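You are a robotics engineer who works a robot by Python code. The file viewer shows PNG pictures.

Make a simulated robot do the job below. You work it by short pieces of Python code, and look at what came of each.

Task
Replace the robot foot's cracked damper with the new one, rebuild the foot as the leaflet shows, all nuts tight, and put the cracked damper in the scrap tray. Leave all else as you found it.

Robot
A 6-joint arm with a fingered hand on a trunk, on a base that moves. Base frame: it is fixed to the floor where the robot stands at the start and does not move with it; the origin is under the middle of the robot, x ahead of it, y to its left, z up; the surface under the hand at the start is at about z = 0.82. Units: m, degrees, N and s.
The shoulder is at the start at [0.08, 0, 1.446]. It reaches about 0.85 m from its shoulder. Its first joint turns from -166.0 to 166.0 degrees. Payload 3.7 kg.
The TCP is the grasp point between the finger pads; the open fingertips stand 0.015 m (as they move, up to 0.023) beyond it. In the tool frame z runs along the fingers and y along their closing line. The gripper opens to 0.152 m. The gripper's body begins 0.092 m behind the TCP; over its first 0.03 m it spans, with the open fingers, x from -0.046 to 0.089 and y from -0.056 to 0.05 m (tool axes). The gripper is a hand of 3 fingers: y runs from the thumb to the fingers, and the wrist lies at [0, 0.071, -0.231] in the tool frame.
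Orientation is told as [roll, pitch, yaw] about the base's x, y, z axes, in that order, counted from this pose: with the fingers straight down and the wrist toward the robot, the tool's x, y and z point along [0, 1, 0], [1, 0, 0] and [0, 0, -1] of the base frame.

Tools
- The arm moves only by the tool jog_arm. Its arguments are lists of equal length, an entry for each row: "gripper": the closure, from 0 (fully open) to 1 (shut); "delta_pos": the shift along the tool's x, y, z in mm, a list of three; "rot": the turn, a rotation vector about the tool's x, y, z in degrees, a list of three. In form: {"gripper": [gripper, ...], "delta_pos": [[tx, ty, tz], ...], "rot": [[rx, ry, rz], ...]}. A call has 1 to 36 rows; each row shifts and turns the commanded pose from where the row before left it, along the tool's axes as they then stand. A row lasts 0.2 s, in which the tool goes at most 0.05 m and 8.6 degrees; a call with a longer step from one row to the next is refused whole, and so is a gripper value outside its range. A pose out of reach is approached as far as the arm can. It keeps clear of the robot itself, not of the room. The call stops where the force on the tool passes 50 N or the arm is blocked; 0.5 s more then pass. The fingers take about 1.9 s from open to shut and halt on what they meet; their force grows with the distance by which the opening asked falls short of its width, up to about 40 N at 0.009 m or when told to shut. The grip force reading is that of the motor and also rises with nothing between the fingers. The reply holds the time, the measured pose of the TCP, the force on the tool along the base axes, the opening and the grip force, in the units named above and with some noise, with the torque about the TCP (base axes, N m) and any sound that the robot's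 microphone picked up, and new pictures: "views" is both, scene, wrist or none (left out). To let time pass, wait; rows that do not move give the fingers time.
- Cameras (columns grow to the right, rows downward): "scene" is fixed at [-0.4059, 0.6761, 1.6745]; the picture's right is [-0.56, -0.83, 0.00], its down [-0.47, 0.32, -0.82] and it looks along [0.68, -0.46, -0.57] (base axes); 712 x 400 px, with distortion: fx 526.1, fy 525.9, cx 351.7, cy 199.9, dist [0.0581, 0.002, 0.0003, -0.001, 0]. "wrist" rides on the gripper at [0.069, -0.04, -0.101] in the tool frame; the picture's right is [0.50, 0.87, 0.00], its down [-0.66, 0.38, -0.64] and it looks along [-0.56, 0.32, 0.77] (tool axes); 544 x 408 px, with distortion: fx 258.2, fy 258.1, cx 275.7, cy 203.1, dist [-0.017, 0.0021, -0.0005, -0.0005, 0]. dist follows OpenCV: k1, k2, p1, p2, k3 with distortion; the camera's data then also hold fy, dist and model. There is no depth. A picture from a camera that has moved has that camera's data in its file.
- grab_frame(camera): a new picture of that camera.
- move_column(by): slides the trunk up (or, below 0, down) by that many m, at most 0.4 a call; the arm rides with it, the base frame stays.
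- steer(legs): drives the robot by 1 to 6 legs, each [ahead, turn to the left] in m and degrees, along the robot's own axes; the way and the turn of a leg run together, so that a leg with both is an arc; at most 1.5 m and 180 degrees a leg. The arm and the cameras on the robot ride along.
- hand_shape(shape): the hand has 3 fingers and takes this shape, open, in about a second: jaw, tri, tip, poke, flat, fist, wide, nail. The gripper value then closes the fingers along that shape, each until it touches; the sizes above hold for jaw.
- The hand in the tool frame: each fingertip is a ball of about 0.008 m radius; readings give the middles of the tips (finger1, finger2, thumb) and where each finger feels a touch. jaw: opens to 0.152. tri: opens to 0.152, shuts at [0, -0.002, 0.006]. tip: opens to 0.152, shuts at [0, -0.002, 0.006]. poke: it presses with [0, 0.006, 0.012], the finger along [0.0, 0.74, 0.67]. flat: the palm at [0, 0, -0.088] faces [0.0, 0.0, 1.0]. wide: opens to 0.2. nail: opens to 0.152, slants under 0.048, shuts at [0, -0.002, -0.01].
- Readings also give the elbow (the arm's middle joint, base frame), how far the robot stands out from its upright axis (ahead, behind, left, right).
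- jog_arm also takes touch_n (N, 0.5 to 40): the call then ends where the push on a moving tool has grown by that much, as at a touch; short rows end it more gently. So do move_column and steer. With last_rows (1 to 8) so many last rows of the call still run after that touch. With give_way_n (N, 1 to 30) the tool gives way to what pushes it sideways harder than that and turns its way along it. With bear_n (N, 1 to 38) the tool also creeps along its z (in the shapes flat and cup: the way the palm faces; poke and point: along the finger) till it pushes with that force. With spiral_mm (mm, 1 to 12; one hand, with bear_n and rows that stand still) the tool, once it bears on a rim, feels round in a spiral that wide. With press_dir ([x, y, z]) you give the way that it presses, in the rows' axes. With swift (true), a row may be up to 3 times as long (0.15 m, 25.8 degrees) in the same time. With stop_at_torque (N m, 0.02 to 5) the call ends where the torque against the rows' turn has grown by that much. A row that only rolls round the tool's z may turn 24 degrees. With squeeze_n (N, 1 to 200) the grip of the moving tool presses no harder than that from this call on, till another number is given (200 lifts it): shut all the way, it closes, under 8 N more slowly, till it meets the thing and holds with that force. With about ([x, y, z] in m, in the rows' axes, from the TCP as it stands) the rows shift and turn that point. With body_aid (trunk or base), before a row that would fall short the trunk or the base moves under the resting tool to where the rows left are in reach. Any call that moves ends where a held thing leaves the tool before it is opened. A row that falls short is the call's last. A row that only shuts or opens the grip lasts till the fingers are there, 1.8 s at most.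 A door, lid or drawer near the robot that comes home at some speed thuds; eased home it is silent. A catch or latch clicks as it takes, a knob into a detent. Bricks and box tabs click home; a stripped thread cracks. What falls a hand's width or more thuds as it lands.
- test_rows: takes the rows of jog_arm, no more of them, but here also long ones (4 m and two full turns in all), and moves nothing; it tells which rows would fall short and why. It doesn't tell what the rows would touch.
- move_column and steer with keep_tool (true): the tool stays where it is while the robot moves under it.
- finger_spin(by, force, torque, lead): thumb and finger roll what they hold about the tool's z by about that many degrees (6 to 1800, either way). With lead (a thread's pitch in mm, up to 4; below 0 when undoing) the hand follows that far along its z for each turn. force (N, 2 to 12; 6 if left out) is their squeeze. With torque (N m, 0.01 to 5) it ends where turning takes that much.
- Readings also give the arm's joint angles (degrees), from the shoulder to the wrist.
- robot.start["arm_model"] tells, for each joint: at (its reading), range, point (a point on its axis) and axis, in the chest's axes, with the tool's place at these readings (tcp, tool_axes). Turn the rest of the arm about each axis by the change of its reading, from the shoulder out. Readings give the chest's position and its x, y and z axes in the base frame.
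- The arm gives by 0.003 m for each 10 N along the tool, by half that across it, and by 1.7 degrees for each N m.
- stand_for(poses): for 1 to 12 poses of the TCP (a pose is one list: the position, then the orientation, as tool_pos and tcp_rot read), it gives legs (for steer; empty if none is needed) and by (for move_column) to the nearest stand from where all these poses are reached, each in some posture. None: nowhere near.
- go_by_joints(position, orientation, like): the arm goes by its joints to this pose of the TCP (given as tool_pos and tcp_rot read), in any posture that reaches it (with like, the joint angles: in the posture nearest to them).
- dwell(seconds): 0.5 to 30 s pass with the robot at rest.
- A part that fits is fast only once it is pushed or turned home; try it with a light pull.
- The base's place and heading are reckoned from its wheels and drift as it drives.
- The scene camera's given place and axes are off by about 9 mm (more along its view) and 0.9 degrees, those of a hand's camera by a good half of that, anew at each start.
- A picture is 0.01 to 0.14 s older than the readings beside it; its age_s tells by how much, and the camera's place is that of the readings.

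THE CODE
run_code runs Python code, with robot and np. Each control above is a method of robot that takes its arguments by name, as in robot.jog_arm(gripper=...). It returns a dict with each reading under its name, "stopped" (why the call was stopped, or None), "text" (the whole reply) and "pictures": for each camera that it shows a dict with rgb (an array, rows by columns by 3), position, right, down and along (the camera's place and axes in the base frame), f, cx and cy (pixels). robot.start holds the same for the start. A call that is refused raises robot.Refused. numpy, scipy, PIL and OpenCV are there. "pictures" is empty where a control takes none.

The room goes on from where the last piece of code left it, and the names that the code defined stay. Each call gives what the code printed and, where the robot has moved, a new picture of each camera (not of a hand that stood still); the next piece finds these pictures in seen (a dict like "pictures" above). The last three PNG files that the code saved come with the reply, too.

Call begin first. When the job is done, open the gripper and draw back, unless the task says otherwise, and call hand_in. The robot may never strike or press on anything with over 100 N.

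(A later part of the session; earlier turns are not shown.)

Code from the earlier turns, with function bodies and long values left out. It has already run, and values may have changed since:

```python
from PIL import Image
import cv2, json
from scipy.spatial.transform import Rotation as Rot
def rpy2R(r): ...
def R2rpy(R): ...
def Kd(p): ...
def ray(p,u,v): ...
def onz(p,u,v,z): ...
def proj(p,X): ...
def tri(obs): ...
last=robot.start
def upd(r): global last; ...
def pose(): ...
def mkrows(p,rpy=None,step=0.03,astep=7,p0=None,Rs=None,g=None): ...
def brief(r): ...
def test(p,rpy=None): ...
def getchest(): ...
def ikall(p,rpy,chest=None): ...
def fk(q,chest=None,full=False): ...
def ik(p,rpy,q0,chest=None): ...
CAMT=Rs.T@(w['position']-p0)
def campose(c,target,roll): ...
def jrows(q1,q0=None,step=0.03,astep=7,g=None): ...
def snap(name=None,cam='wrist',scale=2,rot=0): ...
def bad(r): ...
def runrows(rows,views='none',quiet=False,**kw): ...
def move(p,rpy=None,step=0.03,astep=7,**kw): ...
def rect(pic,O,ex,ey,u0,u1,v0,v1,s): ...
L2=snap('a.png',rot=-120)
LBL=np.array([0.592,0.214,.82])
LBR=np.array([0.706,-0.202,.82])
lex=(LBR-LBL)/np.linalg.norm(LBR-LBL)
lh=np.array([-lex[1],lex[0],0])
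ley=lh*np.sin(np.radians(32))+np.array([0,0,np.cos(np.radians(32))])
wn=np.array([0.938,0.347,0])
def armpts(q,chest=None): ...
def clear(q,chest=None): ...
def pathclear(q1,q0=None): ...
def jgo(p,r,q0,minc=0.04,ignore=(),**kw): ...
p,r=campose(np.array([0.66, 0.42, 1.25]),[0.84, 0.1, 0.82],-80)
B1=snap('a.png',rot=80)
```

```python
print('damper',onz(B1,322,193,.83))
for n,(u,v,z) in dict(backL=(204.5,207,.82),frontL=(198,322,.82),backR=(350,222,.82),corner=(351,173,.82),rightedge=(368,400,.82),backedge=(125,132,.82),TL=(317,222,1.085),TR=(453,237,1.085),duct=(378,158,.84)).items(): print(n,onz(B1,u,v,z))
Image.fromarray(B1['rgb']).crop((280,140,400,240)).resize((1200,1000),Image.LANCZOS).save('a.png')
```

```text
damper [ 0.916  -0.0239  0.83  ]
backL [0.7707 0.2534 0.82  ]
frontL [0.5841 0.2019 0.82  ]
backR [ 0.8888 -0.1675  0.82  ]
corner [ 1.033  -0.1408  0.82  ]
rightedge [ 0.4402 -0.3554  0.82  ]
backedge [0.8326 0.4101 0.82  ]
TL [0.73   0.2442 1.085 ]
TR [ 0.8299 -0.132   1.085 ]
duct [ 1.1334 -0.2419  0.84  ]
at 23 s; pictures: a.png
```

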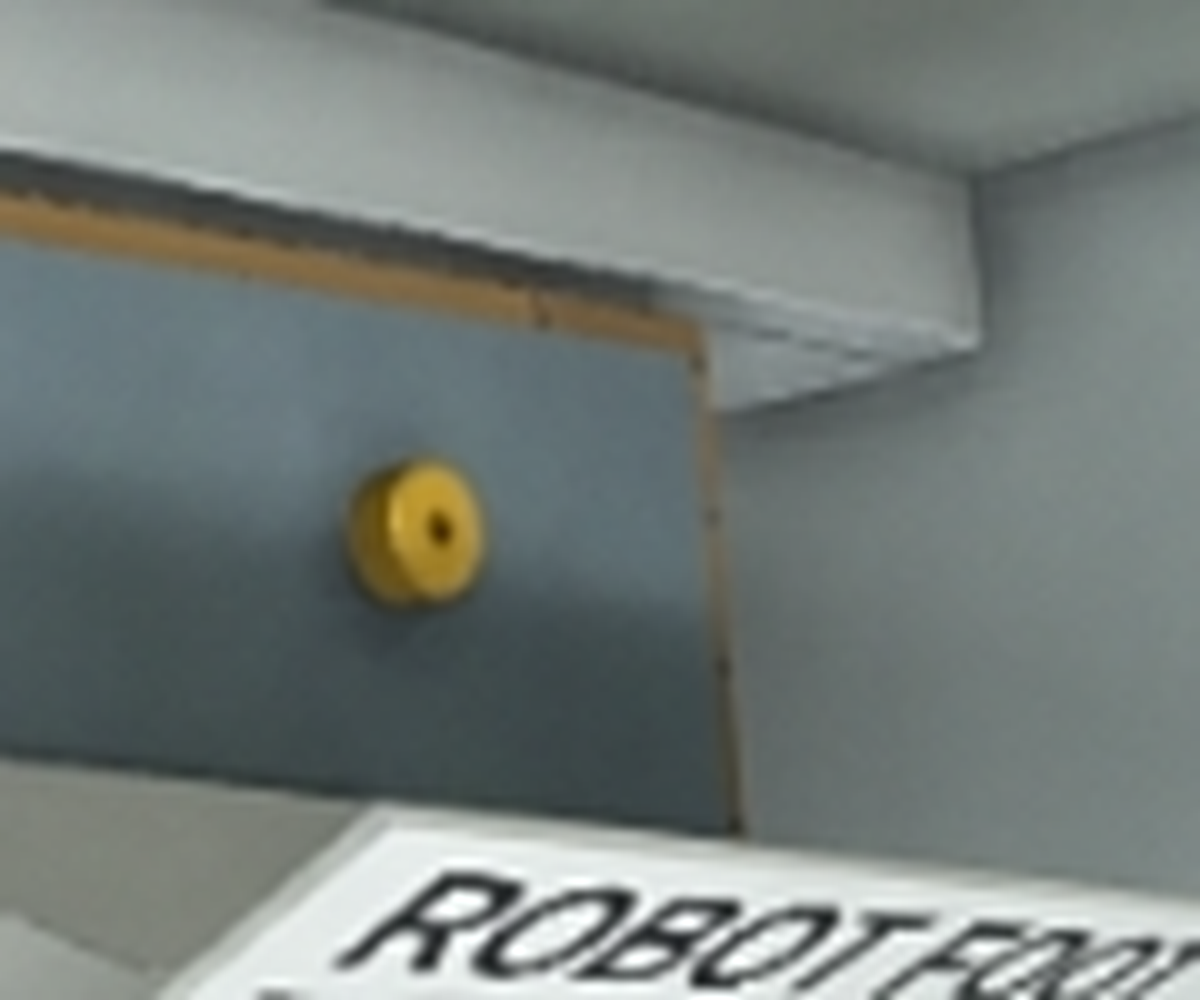

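```python
wl=np.array([-wn[1],wn[0],0])
def ab(x): return np.array([x@wn,x@wl,x[2]])
def xy(a,b,z): return a*wn+b*wl+np.array([0,0,z])
s4=snap(cam='scene')
# room corner: vertical line
r1=ray(s4,318.5,60);r2=ray(B1,378,157)
t=np.linalg.solve(np.c_[r1[:2],-r2[:2]],(B1['position']-s4['position'])[:2]);print('corner',ab(B1['position']+t[1]*r2))
TL,e=tri([(s4,232.2,128),(B1,317,221.5),(L2,247,348)]);print('TL',TL,ab(TL),e)
TR,e=tri([(s4,343.2,78.5),(L2,75,54)]);print('TR',TR,ab(TR),e,proj(B1,TR))
for n,x in dict(BL=onz(s4,283.2,235,.82),BR=onz(s4,381,168,.82),c=onz(s4,482,196,.82),e=onz(s4,300,395,.82)).items(): print(n,x,ab(x))
Image.fromarray(s4['rgb']).resize((1424,800),Image.LANCZOS).save('a.png')
print(robot.stand_for(poses=[[0.916,-0.024,0.835,0,0,-70]])['text'])
print(robot.stand_for(poses=[[0.916,-0.024,0.835,0,0,110]])['text'])
print(robot.stand_for(poses=[[0.916,-0.024,0.835,0,0,20]])['text'])
print(robot.stand_for(poses=[[0.916,-0.024,0.835,0,0,-160]])['text'])
```

```text
corner [ 0.9749 -0.5932  0.8545]
TL [0.7342 0.2519 1.0846] [ 0.7761 -0.0185  1.0846] [array([ 3.6, -1.5]), array([-4.8, -6.3]), array([2.2, 3.9])]
TR [ 0.8793 -0.1729  1.074 ] [ 0.7648 -0.4673  1.074 ] [array([ 3.1, -1.6]), array([7. , 7.6])] [[453.7398 220.1149]]
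BL [0.5927 0.2173 0.82  ] [ 0.6313 -0.0019  0.82  ]
BR [ 0.7226 -0.1981  0.82  ] [ 0.609  -0.4365  0.82  ]
c [ 0.4322 -0.3458  0.82  ] [ 0.2854 -0.4744  0.82  ]
e [0.1505 0.4155 0.82  ] [0.2854 0.3375 0.82  ]
legs: None
by: None
legs: [[0.3, 0.0], [0.0, 15.0]]
by: -0.4
legs: None
by: None
legs: [[0.3, 0.0], [0.0, 15.0]]
by: -0.3
at 23 s; pictures: scene, wrist, a.png
```

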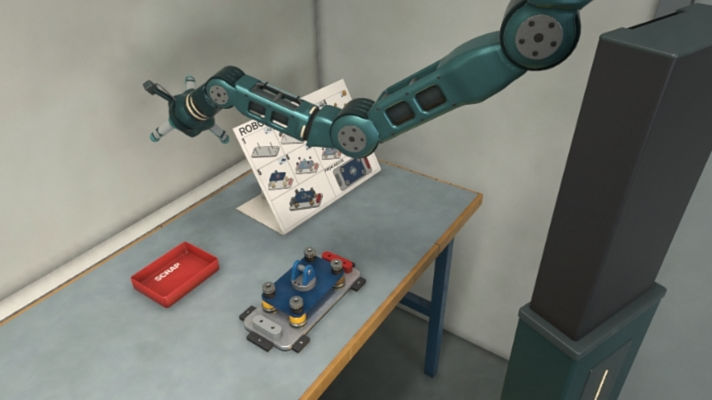

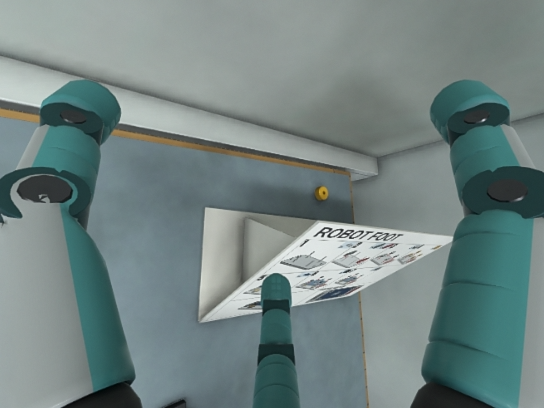

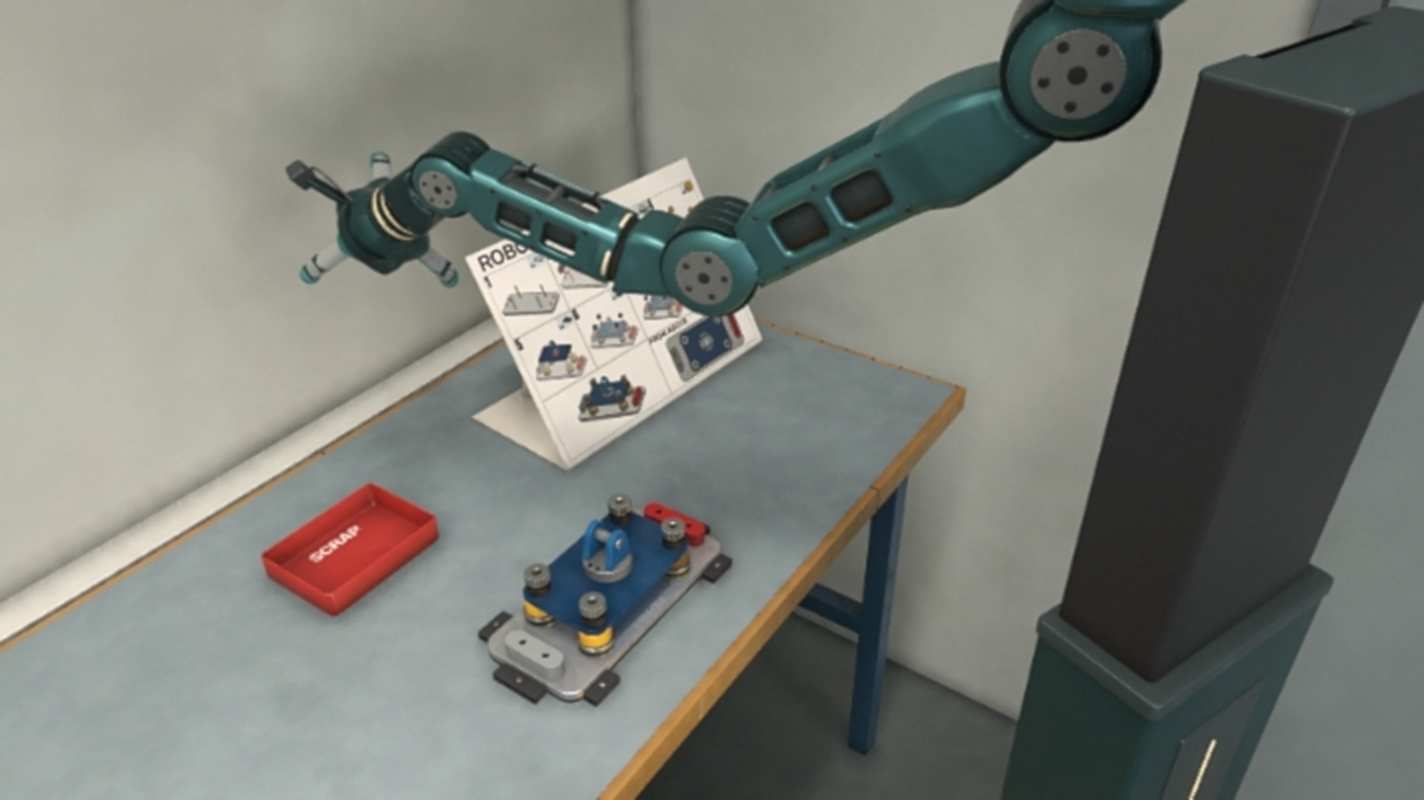

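```python
for z in (.8,.85,.9,.95,1.0,1.05,1.1): print(z,onz(s4,519,311,z),onz(s4,578,355,z),onz(s4,666,288,z))
```

```text
0.8 [ 0.078  -0.1022  0.8   ] [-0.0694 -0.1074  0.8   ] [-0.0582 -0.4412  0.8   ]
0.85 [ 0.0503 -0.0577  0.85  ] [-0.0886 -0.0626  0.85  ] [-0.0781 -0.3773  0.85  ]
0.9 [ 0.0226 -0.0132  0.9   ] [-0.1078 -0.0178  0.9   ] [-0.0979 -0.3134  0.9   ]
0.95 [-0.005   0.0313  0.95  ] [-0.1271  0.027   0.95  ] [-0.1178 -0.2495  0.95  ]
1.0 [-0.0327  0.0758  1.    ] [-0.1463  0.0718  1.    ] [-0.1377 -0.1856  1.    ]
1.05 [-0.0604  0.1203  1.05  ] [-0.1656  0.1166  1.05  ] [-0.1576 -0.1218  1.05  ]
1.1 [-0.088   0.1648  1.1   ] [-0.1848  0.1614  1.1   ] [-0.1775 -0.0579  1.1   ]
at 23 s; pictures: none, as the robot has not moved
```

```python
print('leg',ab(onz(s4,431,376,0)))
DN=np.array([0.916,-0.024,0.83])
def setleaf(BLab,BRab):
    global LBL,LBR,lex,lh,ley
    LBL=xy(*BLab,.82);LBR=xy(*BRab,.82);lex=(LBR-LBL)/np.linalg.norm(LBR-LBL)
    lh=np.array([-lex[1],lex[0],0]);ley=lh*np.sin(np.radians(30))+np.array([0,0,np.cos(np.radians(30))])
setleaf((0.625,-0.006),(0.605,-0.44))
WALL=0.97
def armpts(q,chest=None,op=0.4):
    p,R,pts,axs=fk(q,chest,True)
    L=[(p+R@np.array(t),0.01) for t in ([0.073*op,0.042*op,0.006],[-0.073*op,0.042*op,0.006],[0,-0.084*op,0.006],[0.05,0.03,-0.05],[-0.05,0.03,-0.05],[0,-0.06,-0.05])]
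    L+=[(p+R@np.array([0,0,-0.115]),0.05),(p+R@np.array([0.069,-0.04,-0.11]),0.02),(p+R@np.array([0,0.03,-0.18]),0.04)]
    for s in np.linspace(0,1,9): L.append((pts[2]+(pts[4]-pts[2])*s,0.045))
    return L
def mkchest(a,b,z,h): return xy(a,b,z),Rot.from_euler('z',h,degrees=True).as_matrix()
from scipy.optimize import minimize
rng=np.random.default_rng(0)
def search(a,b,tiltmax=35,N=400):
    ch=mkchest(a,b,1.478,20);res=[]
    for i in range(N):
        yaw=rng.uniform(-180,180);tv=rng.uniform(-1,1,2)*tiltmax
        if np.linalg.norm(tv)>tiltmax: continue
        R=Rot.from_rotvec(np.radians([tv[0],tv[1],0])).as_matrix()@rpy2R([0,0,yaw])
        wr=DN+R@np.array([0,.071,-.231]);sh=ch[0]+ch[1]@np.array([.08,0,0])
        if np.linalg.norm(wr-sh)>0.6: continue
        for q0 in ([30,50,0,20,30,-60,90],[30,50,0,20,-30,-60,-90],[30,50,0,20,150,30,0]):
            q,e=ik(DN,R,q0,ch)
            if e<1e-3:
                c=clear(q,ch);res.append((min(c['leaf'],c['wall']),np.round(R2rpy(R)),np.round(q),c['leaf'],c['wall']));break
    res.sort(key=lambda x:-x[0]);return res
for a,b in ((0.30,-0.08),(0.33,-0.08)):
    print(a,b)
    for x in search(a,b,40,3000)[:4]: print(x)
```

```text
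leg [ 0.3517 -0.4317 -0.    ]
0.3 -0.08
0.33 -0.08
(np.float64(-0.015000531242354235), array([-15.,  30., 166.]), array([ 39.,  20.,   0.,  35., 132., -23.,  54.]), np.float64(-0.015000531242354235), np.float64(0.08163526027406366))
(np.float64(-0.01585620611535063), array([  35.,   13., -117.]), array([ 41.,  23.,   0.,  33.,  82., -46.,  29.]), np.float64(-0.01585620611535063), np.float64(0.08173981565601231))
(np.float64(-0.016156179028428565), array([  28.,   25., -141.]), array([ 38.,  19.,   0.,  36., 109., -34.,  28.]), np.float64(-0.016156179028428565), np.float64(0.07727530510384119))
(np.float64(-0.017605970395175297), array([  -0.,   32., -178.]), array([ 37.,  18.,   0.,  37., 130., -24.,  42.]), np.float64(-0.017605970395175297), np.float64(0.07912161428638577))
at 23 s; pictures: none, as the robot has not moved
```

```python
def search(a,b,z,tiltmax=35,N=400):
    ch=mkchest(a,b,z,20);res=[]
    for i in range(N):
        yaw=rng.uniform(-180,180);tv=rng.uniform(-1,1,2)*tiltmax
        if np.linalg.norm(tv)>tiltmax: continue
        R=Rot.from_rotvec(np.radians([tv[0],tv[1],0])).as_matrix()@rpy2R([0,0,yaw])
        wr=DN+R@np.array([0,.071,-.231]);sh=ch[0]+ch[1]@np.array([.08,0,0])
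        if np.linalg.norm(wr-sh)>0.6: continue
        for q0 in ([30,50,0,20,30,-60,90],[30,50,0,20,-30,-60,-90],[30,50,0,20,150,30,0]):
            q,e=ik(DN,R,q0,ch)
            if e<1e-3:
                res.append((q,R,ch));break
    return res
allres={}
for z in (1.478,1.42,1.36,1.3):
    for tm in (10,25,40):
        allres[z,tm]=search(0.30,-0.08,z,tm,500);print(z,tm,len(allres[z,tm]))
for sh in (0.1,0.2,0.3):
    setleaf((0.625-sh,-0.04),(0.62-sh,-0.474))
    for tm in (10,25,40):
        L=[(clear(q,ch)['leaf'],np.round(R2rpy(R)),np.round(q),ch[0][2]) for z in (1.478,1.42,1.36,1.3) for q,R,ch in allres[z,tm]]
        if L: print(sh,tm,max(L,key=lambda x:x[0]))
setleaf((0.625,-0.006),(0.605,-0.44))
```

```text
1.478 10 0
1.478 25 0
1.478 40 0
1.42 10 50
1.42 25 66
1.42 40 65
1.36 10 151
1.36 25 124
1.36 40 148
1.3 10 192
1.3 25 190
1.3 40 187
0.1 10 (np.float64(-0.004801307049131641), array([ -9.,  -3., 108.]), array([ 24.,  40.,   0.,  31., -38., -55., -90.]), np.float64(1.42))
0.1 25 (np.float64(-0.006125878823191606), array([-19., -12.,  63.]), array([ 23.,  39.,   0.,  32., -35., -72., -46.]), np.float64(1.42))
0.1 40 (np.float64(-0.01321717423681086), array([ -4., -15., 140.]), array([  29.,   46.,    0.,   34.,  -12.,  -58., -144.]), np.float64(1.36))
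0.2 10 (np.float64(0.041751587134357074), array([ -9.,  -3., 108.]), array([ 24.,  40.,   0.,  31., -38., -55., -90.]), np.float64(1.42))
0.2 25 (np.float64(0.03933875133205726), array([-19., -12.,  63.]), array([ 23.,  39.,   0.,  32., -35., -72., -46.]), np.float64(1.42))
0.2 40 (np.float64(0.03428260404132008), array([-15., -17.,  98.]), array([ 30.,  39.,   0.,  33., -23., -55., -91.]), np.float64(1.42))
0.3 10 (np.float64(0.12944248847458506), array([-4.,  8., 76.]), array([ 18.,  51.,   0.,  32., -47., -95., -71.]), np.float64(1.3))
0.3 25 (np.float64(0.11857508249068983), array([  5.,  11., 100.]), array([ 16.,  48.,   0.,  38., -51., -87., -94.]), np.float64(1.3))
0.3 40 (np.float64(0.12569468374382403), array([-21.,  11.,  53.]), array([  14.,   49.,    0.,   32.,  -50., -103.,  -43.]), np.float64(1.3))
at 23 s; pictures: none, as the robot has not moved
```

```python
def armpts(q,chest=None,op=1.0):
    p,R,pts,axs=fk(q,chest,True)
    L=[(p+R@np.array(t),0.01) for t in ([0.073*op,0.042*op,0.006],[-0.073*op,0.042*op,0.006],[0,-0.084*op,0.006],[0.055,0.035,-0.05],[-0.055,0.035,-0.05],[0,-0.065,-0.05])]
    L+=[(p+R@np.array([0,0,-0.115]),0.05),(p+R@np.array([0.069,-0.04,-0.11]),0.02),(p+R@np.array([0,0.03,-0.18]),0.04)]
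    for s in np.linspace(0,1,7): L.append((pts[2]+(pts[4]-pts[2])*s,0.048))
    for s in np.linspace(0,1,7): L.append((pts[1]+(pts[2]-pts[1])*s,0.06))
    return L
for c in ([0.25,-0.15,1.08],[0.28,-0.1,1.05]):
  for tg in ([0.3,-0.15,0.3],):
   for roll in range(-180,180,30):
    p,r=campose(np.array(c),tg,roll)
    for q0 in (last['joint angles'],[30,0,0,110,-14,-70,109],[30,0,0,110,-14,-70,-109]):
        q,e=ik(p,r,q0)
        if e<1e-3: print(c,tg,roll,p,np.round(r),np.round(q),pathclear(q));break
```

```text
[0.25, -0.15, 1.08] [0.3, -0.15, 0.3] 30 [ 0.2609 -0.1514  0.9521] [  38.   22. -143.] [  96.  -31.    0.  120.   71. -101.   48.] {'leaf': np.float64(-0.004), 'wall': np.float64(0.141), 'table': np.float64(0.016), 'foot': np.float64(0.191)}
[0.25, -0.15, 1.08] [0.3, -0.15, 0.3] 60 [ 0.2598 -0.1526  0.952 ] [  37.   22. -174.] [ 48. -43.   0. 124.  65. -26.  73.] {'leaf': np.float64(-0.006), 'wall': np.float64(0.141), 'table': np.float64(0.026), 'foot': np.float64(0.135)}
[0.25, -0.15, 1.08] [0.3, -0.15, 0.3] 90 [ 0.2583 -0.1531  0.952 ] [ 34.  22. 156.] [ -11.  -32.    0.  122.  -68.  -65. -134.] {'leaf': np.float64(-0.007), 'wall': np.float64(0.141), 'table': np.float64(0.031), 'foot': np.float64(0.009)}
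[0.25, -0.15, 1.08] [0.3, -0.15, 0.3] 120 [ 0.2568 -0.1527  0.9519] [ 33.  21. 125.] [  -8.  -16.    0.  114.  -68.  -93. -130.] {'leaf': np.float64(-0.008), 'wall': np.float64(0.141), 'table': np.float64(0.049), 'foot': np.float64(0.056)}
[0.25, -0.15, 1.08] [0.3, -0.15, 0.3] 150 [ 0.2556 -0.1516  0.9518] [32. 19. 95.] [   2.   -2.    0.  102.  -68. -111. -125.] {'leaf': np.float64(-0.009), 'wall': np.float64(0.141), 'table': np.float64(0.064), 'foot': np.float64(0.106)}
[0.28, -0.1, 1.05] [0.3, -0.15, 0.3] -60 [ 0.2864 -0.1089  0.9221] [  40.   16. -121.] [  82.  -27.    0.  113.   65. -106.   38.] {'leaf': np.float64(-0.006), 'wall': np.float64(0.141), 'table': np.float64(0.002), 'foot': np.float64(0.169)}
[0.28, -0.1, 1.05] [0.3, -0.15, 0.3] -30 [ 0.2859 -0.1103  0.9222] [  40.   18. -151.] [ 58. -41.   0. 117.  74. -53.  47.] {'leaf': np.float64(-0.009), 'wall': np.float64(0.141), 'table': np.float64(-0.006), 'foot': np.float64(0.13)}
[0.28, -0.1, 1.05] [0.3, -0.15, 0.3] 0 [ 0.2846 -0.1113  0.9222] [ 40.  20. 179.] [ -26.  -34.    0.  114.  -74.  -56. -130.] {'leaf': np.float64(0.011), 'wall': np.float64(0.141), 'table': np.float64(-0.001), 'foot': np.float64(-0.01)}
[0.28, -0.1, 1.05] [0.3, -0.15, 0.3] 30 [ 0.2831 -0.1116  0.9222] [ 39.  22. 149.] [ -26.  -19.    0.  106.  -72.  -87. -126.] {'leaf': np.float64(0.006), 'wall': np.float64(0.141), 'table': np.float64(0.013), 'foot': np.float64(-0.01)}
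[0.28, -0.1, 1.05] [0.3, -0.15, 0.3] 60 [ 0.2816 -0.111   0.9221] [ 37.  23. 118.] [ -16.   -5.    0.   94.  -71. -106. -120.] {'leaf': np.float64(-0.007), 'wall': np.float64(0.141), 'table': np.float64(0.027), 'foot': np.float64(0.038)}
at 23 s; pictures: none, as the robot has not moved
```

```python
jgo([0.5,0.33,1.08],[0,0,-100],last['joint angles'])
F3=snap('a.png')
jgo([0.40,0.05,1.0],[0,0,-115],last['joint angles'])
F4=snap('b.png')
```

```text
q [-32.  39.   0.  83.  28. -92. 141.] {'leaf': np.float64(0.063), 'wall': np.float64(0.141), 'table': np.float64(0.224), 'foot': np.float64(0.132)}
t 25.5 pos [0.4977, 0.3289, 1.0808] rot [0.0, -0.1, -100.1] F [0.1, 1.2, -0.8] T [0.02, -0.03, -0.02] w 0.1518 gf 0.1 J [-32.7, 38.8, 0.0, 83.3, 28.2, -92.2, 141.5] stop None
   >> joints allow a turn about the tool's z of: [30.0, -50.0]
q [   3.    4.    0.  122.   38. -104.  129.] {'leaf': np.float64(0.127), 'wall': np.float64(0.289), 'table': np.float64(0.164), 'foot': np.float64(0.069)}
t 28.3 pos [0.4059, 0.0469, 1.0035] rot [0.0, 0.1, -115.0] F [0.0, 0.3, 0.1] T [-0.01, -0.03, 0.03] w 0.1518 gf 0.1 J [3.6, 4.4, 0.0, 121.4, 38.5, -104.9, 128.6] stop None
   >> joints allow a turn about the tool's z of: [40.0, -20.0]
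at 28 s; pictures: scene, wrist, a.png, b.png
```

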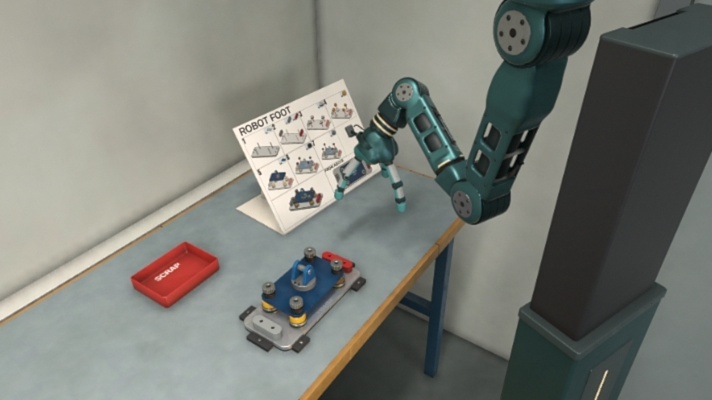

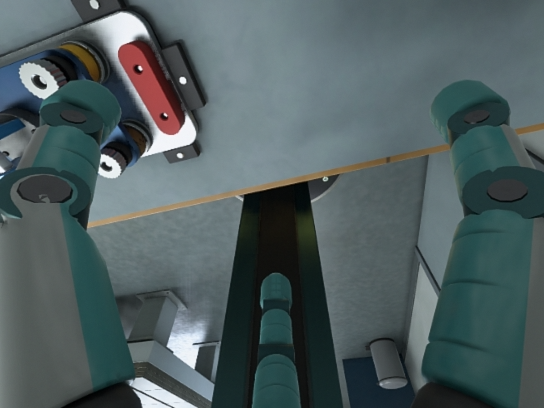

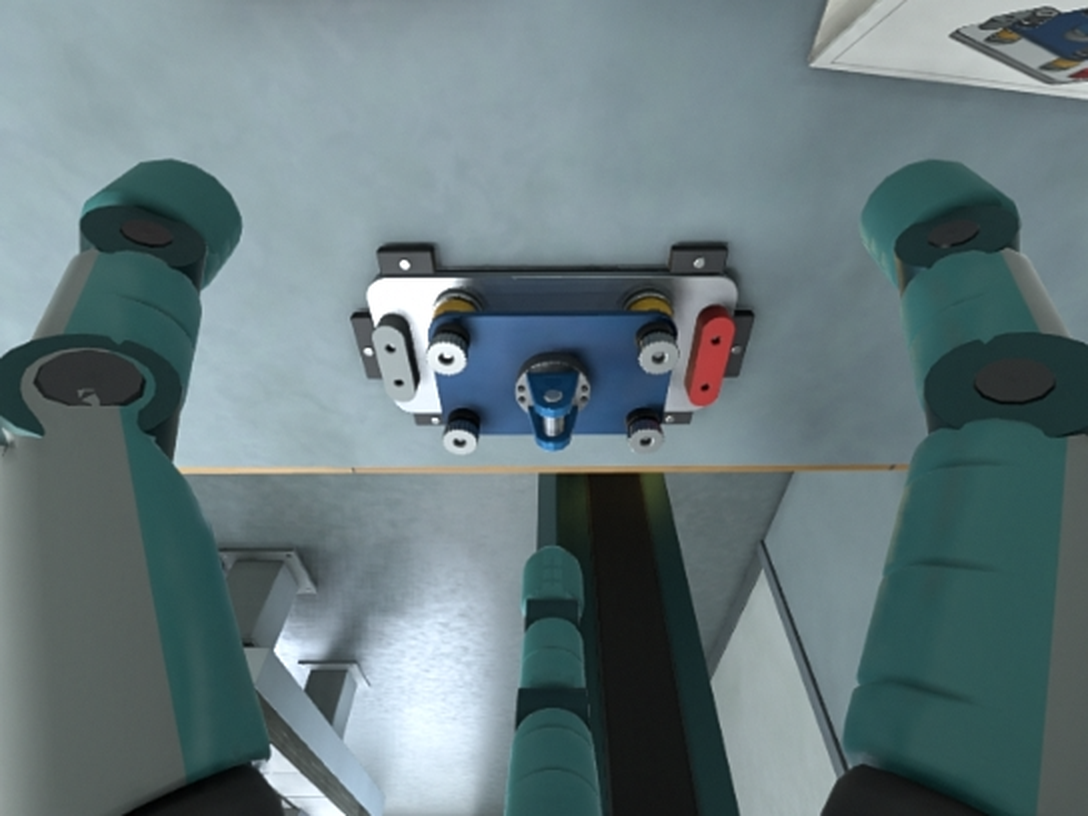

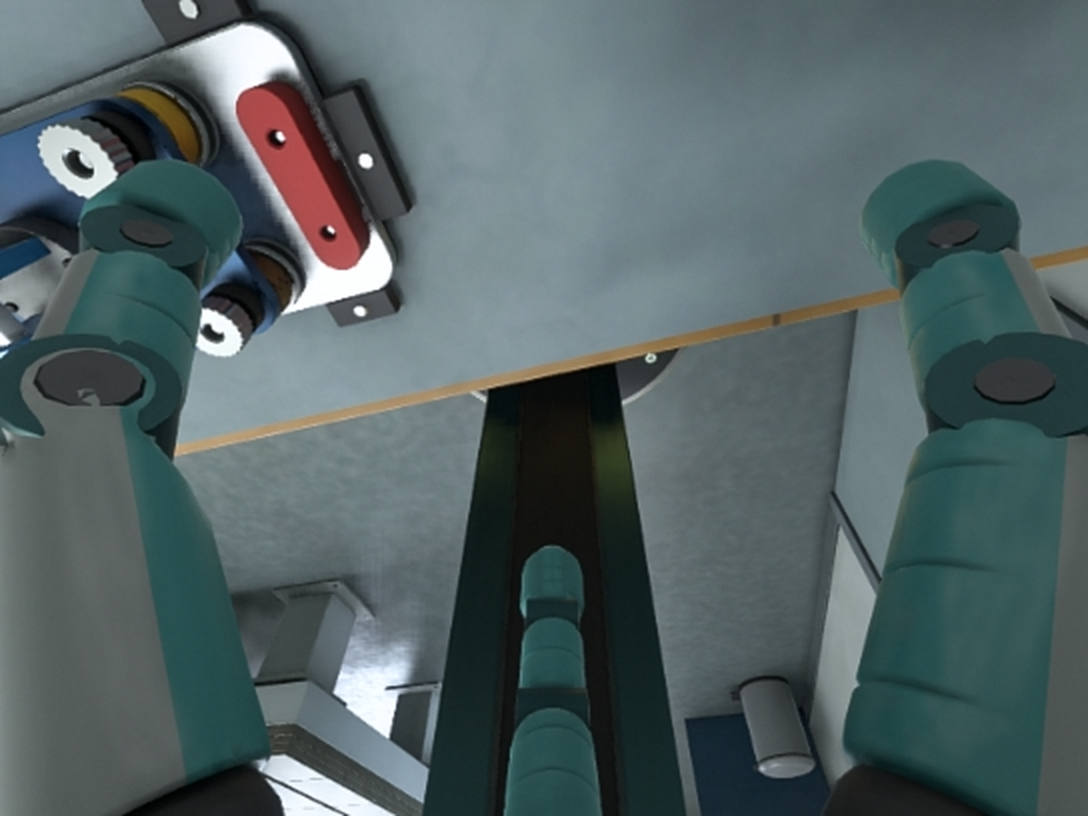

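```python
ln=np.cross(lex,ley)  # front normal
print(ln,ley,lex)
GP=LBL+lex*0.217+ley*0.28
print(GP,ab(GP))
def leafR(phi,flip=1,lean=0):
    z=-ley;y=ln*flip;R=np.c_[np.cross(y,z),y,z]
    return Rot.from_rotvec(ln*np.radians(phi)).as_matrix()@R
for a,z in ((0.22,1.478),(0.22,1.35),(0.28,1.478),(0.12,1.35)):
    ch=mkchest(a,-0.08,z,20)
    for flip in (1,-1):
      for phi in (-70,-50,-25,0,25,50,70):
        R=leafR(phi,flip)
        for q in ikall(GP,R,ch): print(a,z,flip,phi,np.round(R2rpy(R)),np.round(q))
```

```text
[-0.8252 -0.2628  0.5   ] [0.4764 0.1517 0.866 ] [ 0.3034 -0.9529  0.    ]
[0.7876 0.047  1.0625] [ 0.755  -0.2292  1.0625]
0.22 1.478 1 -25 [ -25.  -30. -162.] [ 26.  51.   0.  43.  22. -91. 172.]
0.22 1.478 1 0 [   0.  -30. -162.] [ 16.  46.   0.  59.   2. -95. 166.]
0.22 1.478 1 25 [  25.  -30. -162.] [  6.  40.   0.  67. -18. -93. 159.]
0.22 1.478 1 50 [  50.  -30. -162.] [ -4.  33.   0.  69. -38. -84. 154.]
0.22 1.478 1 70 [  70.  -30. -162.] [ -9.  27.   0.  66. -55. -76. 154.]
0.22 1.35 1 -70 [ -70.  -30. -162.] [  40.   53.    0.   43.   57. -100. -166.]
0.22 1.35 1 -50 [ -50.  -30. -162.] [  35.   56.    0.   50.   43. -105. -170.]
0.22 1.35 1 25 [  25.  -30. -162.] [   6.   48.    0.   80.  -20. -112.  152.]
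0.22 1.35 1 50 [  50.  -30. -162.] [  -4.   39.    0.   86.  -39. -103.  139.]
0.22 1.35 1 70 [  70.  -30. -162.] [ -9.  30.   0.  88. -52. -91. 133.]
0.28 1.478 1 0 [   0.  -30. -162.] [  18.   35.    0.   81.    3. -106.  165.]
0.28 1.478 1 25 [  25.  -30. -162.] [   7.   29.    0.   87.  -18. -101.  155.]
0.28 1.478 1 50 [  50.  -30. -162.] [ -4.  22.   0.  88. -38. -91. 149.]
0.28 1.478 1 70 [  70.  -30. -162.] [-10.  16.   0.  84. -54. -81. 149.]
0.12 1.35 1 50 [  50.  -30. -162.] [ -3.  60.   0.  41. -38. -84. 153.]
0.12 1.35 1 70 [  70.  -30. -162.] [ -7.  50.   0.  50. -53. -78. 147.]
at 28 s; pictures: none, as the robot has not moved
```

```python
ch=mkchest(0.24,-0.04,1.478,20.3)
RL=leafR(35)
for d in (0,0.04,0.08,0.13):
    print(d,ik(GP+ley*d,RL,[7,29,0,87,-18,-101,155],ch), ik(GP+np.array([0,0,d]),RL,[7,29,0,87,-18,-101,155],ch))
qpre,e=ik(GP+ley*0.1,RL,[7,29,0,87,-18,-101,155],ch)
print(pathclear(qpre),min(x[2]-r for x,r in armpts(qpre,ch)))
print(last['trunk travel left (down, up)'],last['robot x, y, heading'],last['chest position'])
```

```text
0 (array([  7.0536,  33.6335,   0.    ,  74.4882, -24.796 , -90.394 , 150.9098]), np.float64(9.77348875732576e-07)) (array([  7.0536,  33.6335,   0.    ,  74.4882, -24.796 , -90.394 , 150.9098]), np.float64(9.77348875732576e-07))
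0.04 (array([  6.8766,  38.7901,   0.    ,  72.4277, -24.8922, -93.2735, 149.7598]), np.float64(3.0339421733541808e-06)) (array([  7.0538,  35.4577,   0.    ,  80.0373, -24.9986, -97.0836, 147.8008]), np.float64(8.527554977339162e-07))
0.08 (array([  6.7133,  44.3666,   0.    ,  69.1058, -25.0156, -95.3812, 148.9432]), np.float64(1.2482114597794614e-05)) (array([   7.0539,   38.0621,    0.    ,   84.2938,  -25.5248, -103.2896,  144.8275]), np.float64(1.5165602375293694e-06))
0.13 (array([  6.5259,  51.9929,   0.    ,  62.9193, -25.1399, -96.7561, 148.4843]), np.float64(8.865658760839578e-05)) (array([   7.054 ,   42.2599,    0.    ,   87.9957,  -26.5758, -110.389 ,  141.2052]), np.float64(5.905279145112231e-06))
{'leaf': np.float64(0.144), 'wall': np.float64(0.375), 'table': np.float64(0.144), 'foot': np.float64(0.073)} 1.092836331154473
[-0.806, 0.034] [-0.0009, 0.0012, -0.2] [0.0009, 0.0011, 1.4448]
at 28 s; pictures: none, as the robot has not moved
```

```python
qpre,e=ik(GP+ley*0.14,RL,[7,29,0,87,-18,-101,155],ch)
G=0.55
brief(upd(robot.move_column(by=0.03)))
print(pathclear(qpre))
rows,P=jrows(qpre);runrows(rows)
brief(upd(robot.steer(legs=[[0,13.5],[0.17,0]])));print(last['robot x, y, heading'])
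```

```text
t 29.4 pos [0.4036, 0.0473, 1.0302] rot [-0.1, 0.0, -115.0] F [-0.1, -0.2, -0.5] T [0.02, -0.01, 0.01] w 0.1518 gf 0.0 J [3.4, 4.5, 0.0, 121.4, 38.4, -104.9, 128.7] stop None
{'leaf': np.float64(0.154), 'wall': np.float64(0.358), 'table': np.float64(0.18), 'foot': np.float64(0.102)}
t 32.3 pos [0.5854, -0.1941, 1.1826] rot [35.5, -30.3, 176.8] F [-1.2, 0.2, 0.1] T [-0.01, 0.0, 0.02] w 0.0673 gf 0.1 J [6.5, 54.1, 0.0, 60.3, -25.6, -96.6, 148.9] stop None
   >> joints allow a turn about the tool's z of: [20.0, -60.0]
t 35.1 pos [0.7768, -0.0168, 1.1804] rot [35.3, -30.3, -169.6] F [0.9, 0.6, -0.3] T [0.01, 0.01, 0.0] w 0.0673 gf 0.1 J [6.5, 53.7, 0.0, 61.2, -25.3, -96.8, 148.3] stop None
[0.1631, 0.0374, 13.1]
at 35 s; pictures: scene, wrist
```

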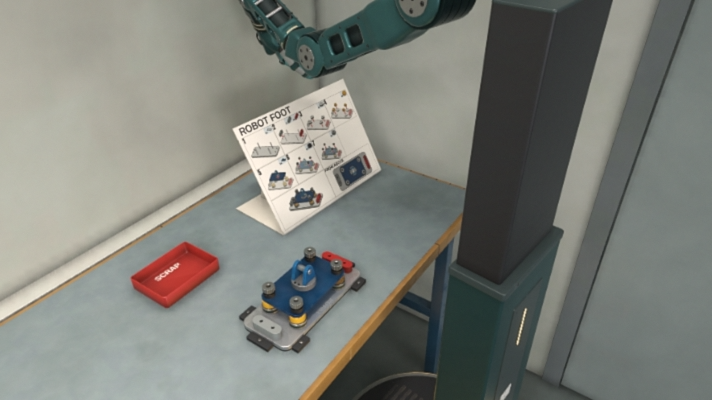

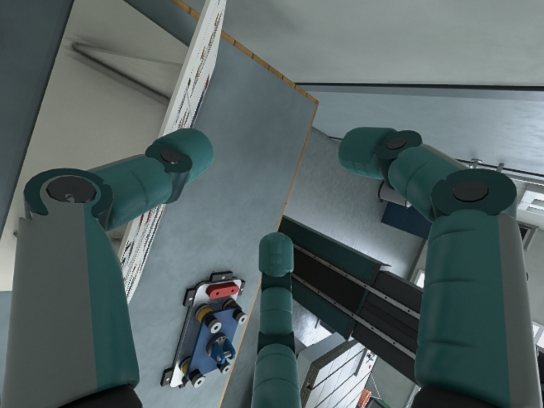

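```python
print(clear(np.array(last['joint angles']),mkchest(0.235,-0.0215,1.475,20.3)))
brief(upd(robot.steer(legs=[[0,7.2],[0.068,0]])));print(last['robot x, y, heading'],clear(np.array(last['joint angles'])))
A1=snap('a.png')
```

```text
{'leaf': np.float64(0.060168726838235535), 'wall': np.float64(0.03009071155995537), 'table': np.float64(0.30483809554746444), 'foot': np.float64(0.3343724941901388)}
t 37.3 pos [0.8485, 0.0874, 1.1778] rot [35.4, -30.5, -162.2] F [0.1, 0.6, 0.3] T [-0.04, 0.05, -0.01] w 0.0673 gf 0.1 J [6.5, 53.7, 0.0, 61.1, -25.4, -96.8, 148.3] stop None
[0.2303, 0.0623, 20.5] {'leaf': np.float64(0.05697931435307605), 'wall': np.float64(0.024474487825987396), 'table': np.float64(0.30164585181825887), 'foot': np.float64(0.333656643646148)}
at 37 s; pictures: scene, wrist, a.png
```

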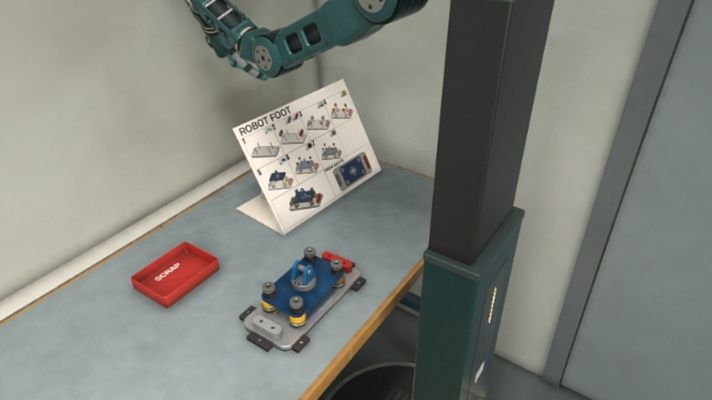

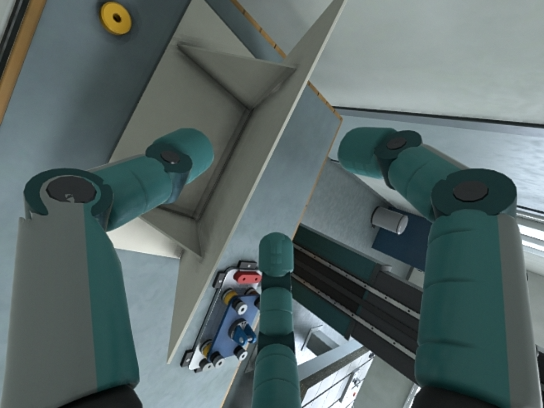

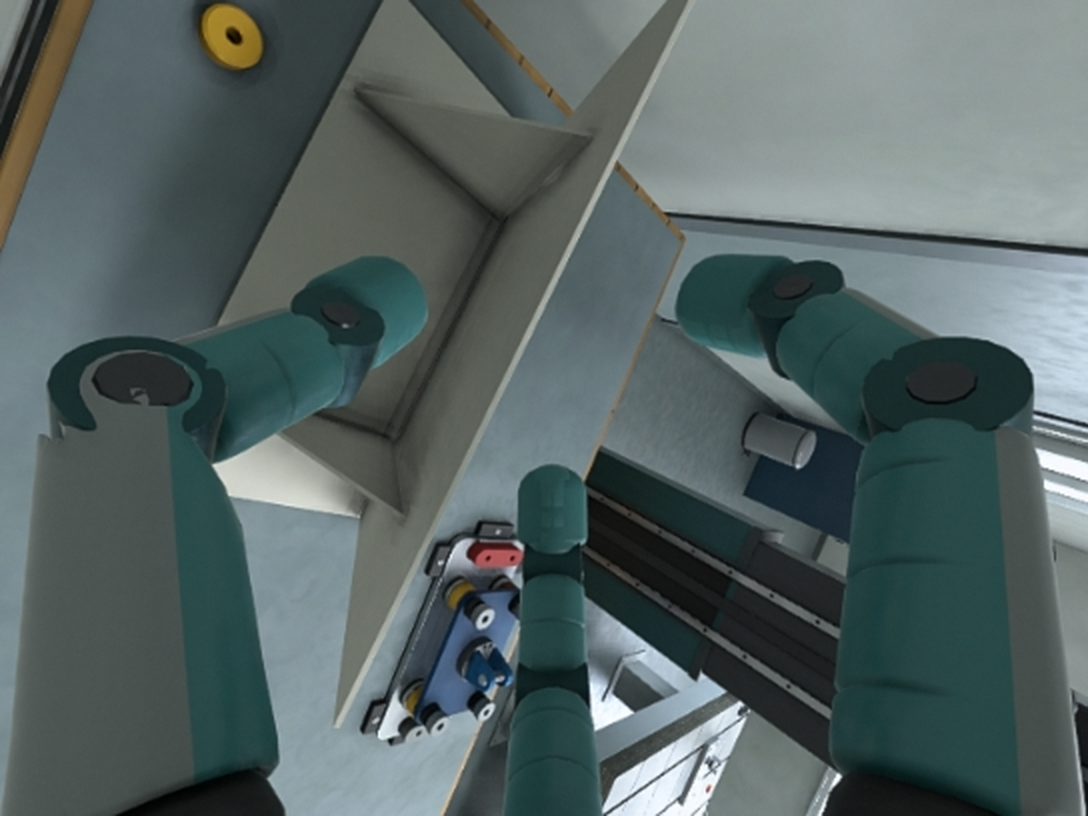

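```python
for n,(u,v,z) in dict(TL=(168,364,1.085),top1=(346,2,1.085),top2=(262,175,1.085),BL=(181,258,.822),backR=(196,-3,.822),back2=(110,160,.822),damp=(116.5,18,.838),corner=(341,118,.82),red1=(245.5,279,.85)).items():
    x=onz(A1,u,v,z);print(n,x,ab(x),'normal offset',(x-LBL)@ln)
print(tri([(A1,168,364),(B1,317,221.5)]))
print(tri([(A1,116.5,18),(B1,324,193)]))
Image.fromarray(A1['rgb']).crop((200,60,360,240)).resize((960,1080),Image.LANCZOS).save('a.png')
```

```text
TL [0.731  0.2449 1.085 ] [ 0.7707 -0.024   1.085 ] normal offset 0.0059309043219159105
top1 [ 0.8311 -0.1304  1.085 ] [ 0.7343 -0.4107  1.085 ] normal offset 0.021973092529429736
top2 [0.781  0.0517 1.085 ] [ 0.7505 -0.2225  1.085 ] normal offset 0.015417750075524386
BL [0.5857 0.2046 0.822 ] [ 0.6204 -0.0113  0.822 ] normal offset 0.004897530763063989
backR [ 0.8762 -0.1465  0.822 ] [ 0.7711 -0.4415  0.822 ] normal offset -0.1425632263111558
back2 [0.8064 0.127  0.822 ] [ 0.8005 -0.1607  0.822 ] normal offset -0.15679764563099471
damp [ 0.919  -0.0213  0.838 ] [ 0.8546 -0.3388  0.838 ] normal offset -0.2027296271643817
corner [ 0.4355 -0.3546  0.82  ] [ 0.2854 -0.4837  0.82  ] normal offset 0.2748064546431405
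red1 [0.4057 0.1725 0.85  ] [0.4404 0.021  0.85  ] normal offset 0.1759155740685286
(array([0.7306, 0.2447, 1.085 ]), [array([ 0.4, -0.1]), array([-0.2, -0.3])])
(array([ 0.9172, -0.0239,  0.835 ]), [array([1.9, 0.5]), array([-0.4, -0.8])])
at 37 s; pictures: a.png
```

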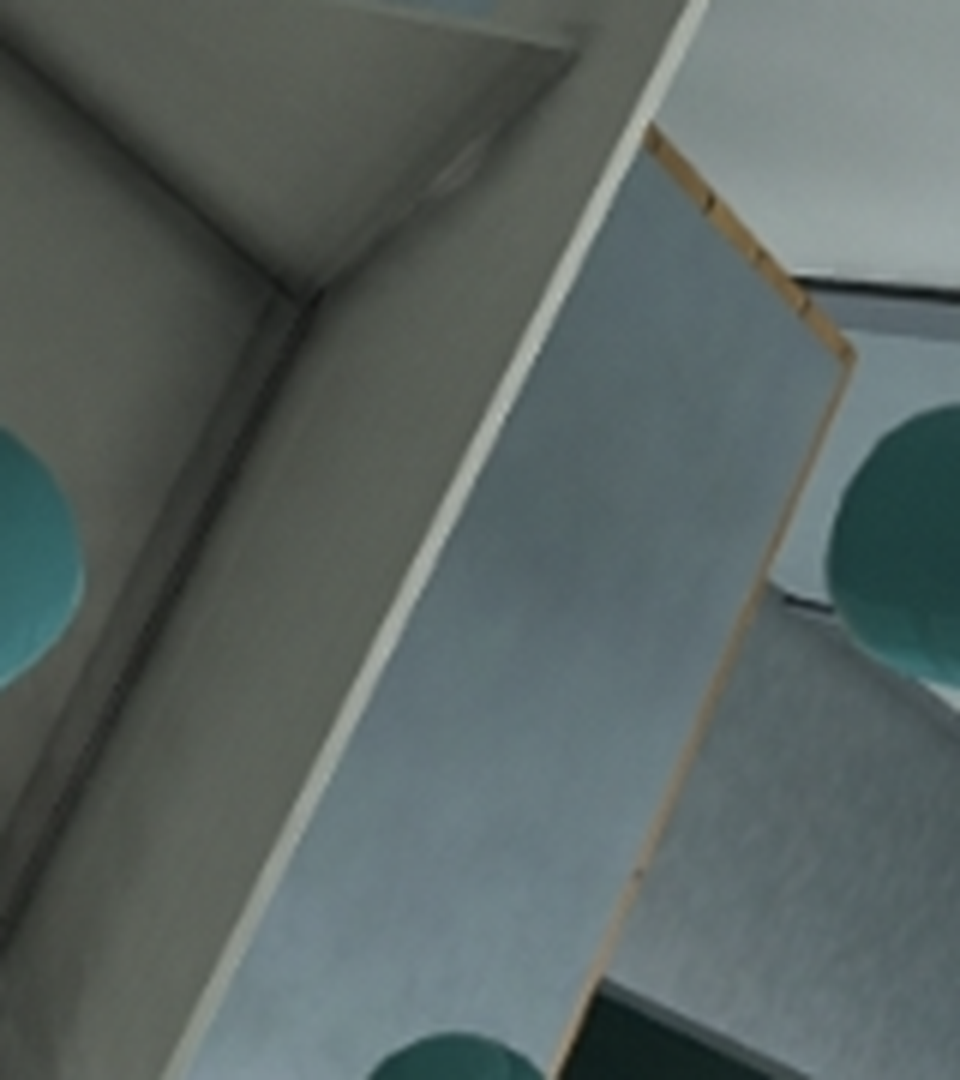

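```python
setleaf((0.620,-0.011),(0.5795,-0.439));ln=np.cross(lex,ley)
TLw=np.array([0.731,0.2449,1.085]);print((TLw-LBL)@ley,(TLw-LBL)@ln)
GP=TLw+lex*0.214-ley*0.022
RL=leafR(35);rl=R2rpy(RL);print(GP,rl,last['fingertips'])
move(GP+ley*0.06,rl)
A2=snap('a.png')
p,R=pose()
for t in last['fingertips']: x=p+R@np.array(t)-TLw;print(x@lex,x@ley,x@ln)
x=p+R@CAMT-TLw;print('cam',x@lex,x@ley,x@ln)
```

```text
0.3050126590871783 0.001702577509322247
[0.7754 0.0353 1.0659] [  35.      -30.     -165.1043] [[0.0365, 0.0214, 0.006], [-0.0366, 0.0209, 0.007], [0.0, -0.0424, 0.0054]]
t 39.1 pos [0.8, 0.041, 1.121] rot [34.9, -29.7, -164.9] F [-0.6, 0.9, -0.3] T [0.0, -0.02, -0.01] w 0.0673 gf 0.1 J [10.6, 40.9, 0.0, 74.6, -24.6, -96.6, 147.3] stop None
   >> joints allow a turn about the tool's z of: [20.0, -50.0]
0.24819146123488076 0.05422000469961482 0.027024738257165764
0.18888468372094327 0.011473372663446746 0.026484747075043814
0.2177512135012661 0.03410896967299485 -0.03678738902342433
cam 0.21419955060465232 0.16051739666742307 -0.03361480719420345
at 39 s; pictures: scene, wrist, a.png
```

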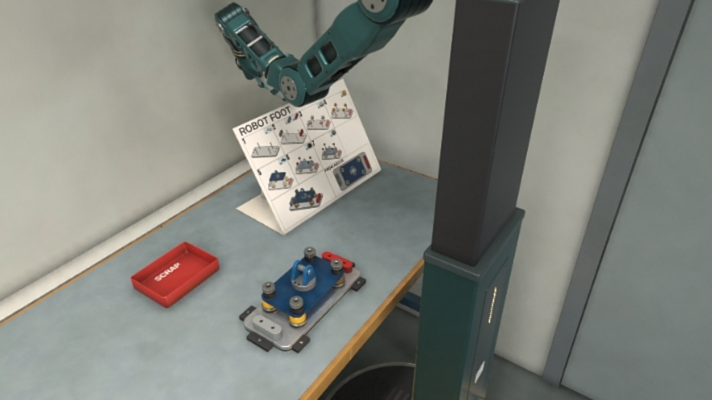

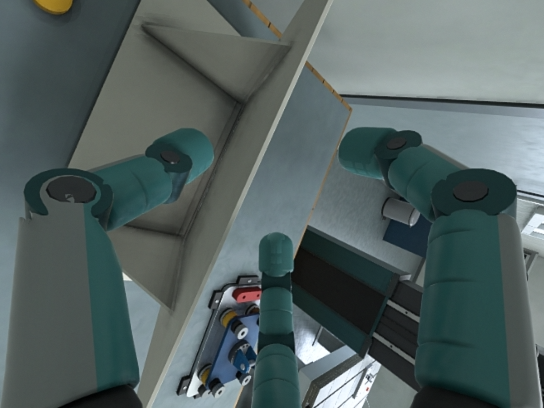

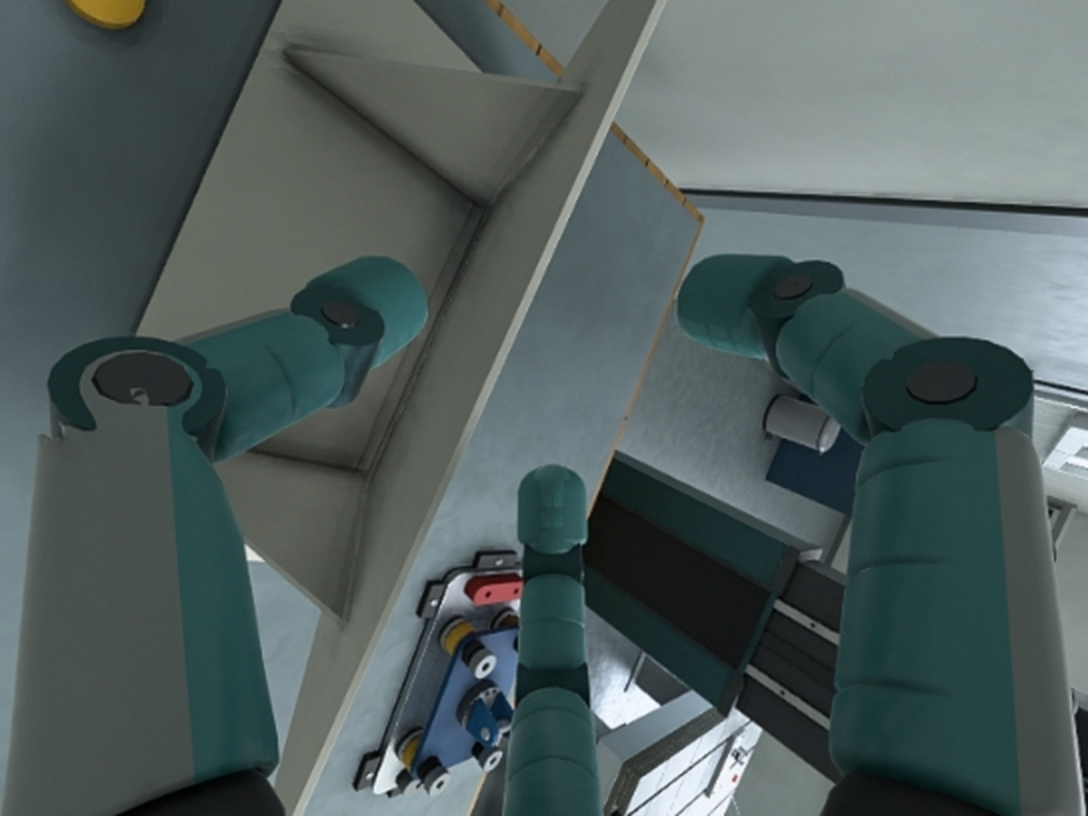

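```python
for u,v in ((331,2),(248,183),(175,350)):
    x=onz(A2,u,v,1.085)-TLw;print(x@lex,x@ley,x@ln)
def goto(p,rpy,tol=0.0007,**kw):
    r=move(p,rpy,quiet=True,**kw)
    for i in range(3):
        if bad(r): break
        pp,R=pose()
        if np.linalg.norm(pp-p)<tol and np.degrees(np.linalg.norm(cv2.Rodrigues(R.T@rpy2R(rpy))[0]))<0.35: break
        rows=mkrows(p,rpy)
        for k in rows: rows[k]=rows[k]+[G if k=='gripper' else [0,0,0]]
        r=runrows(rows,quiet=True,**kw)
    brief(r);return r
goto(GP,rl,step=0.01,touch_n=2)
print(GP)
A3=snap('a.png')
```

```text
0.3405589936626876 0.0010691233012033445 -0.0018517758772399447
0.21652773314705492 0.0014456483202688994 -0.002503936340582331
0.0995074274876811 0.0005856661734125176 -0.0010144035686249241
t 45.3 pos [0.7749, 0.0346, 1.0657] rot [34.9, -29.8, -165.0] F [-0.3, -0.5, -0.9] T [0.0, 0.02, -0.01] w 0.0673 gf 0.1 J [10.7, 33.7, 0.0, 76.0, -24.4, -91.3, 149.8] stop None
   >> joints allow a turn about the tool's z of: [20.0, -70.0]
[0.7754 0.0353 1.0659]
at 45 s; pictures: scene, wrist, a.png
```

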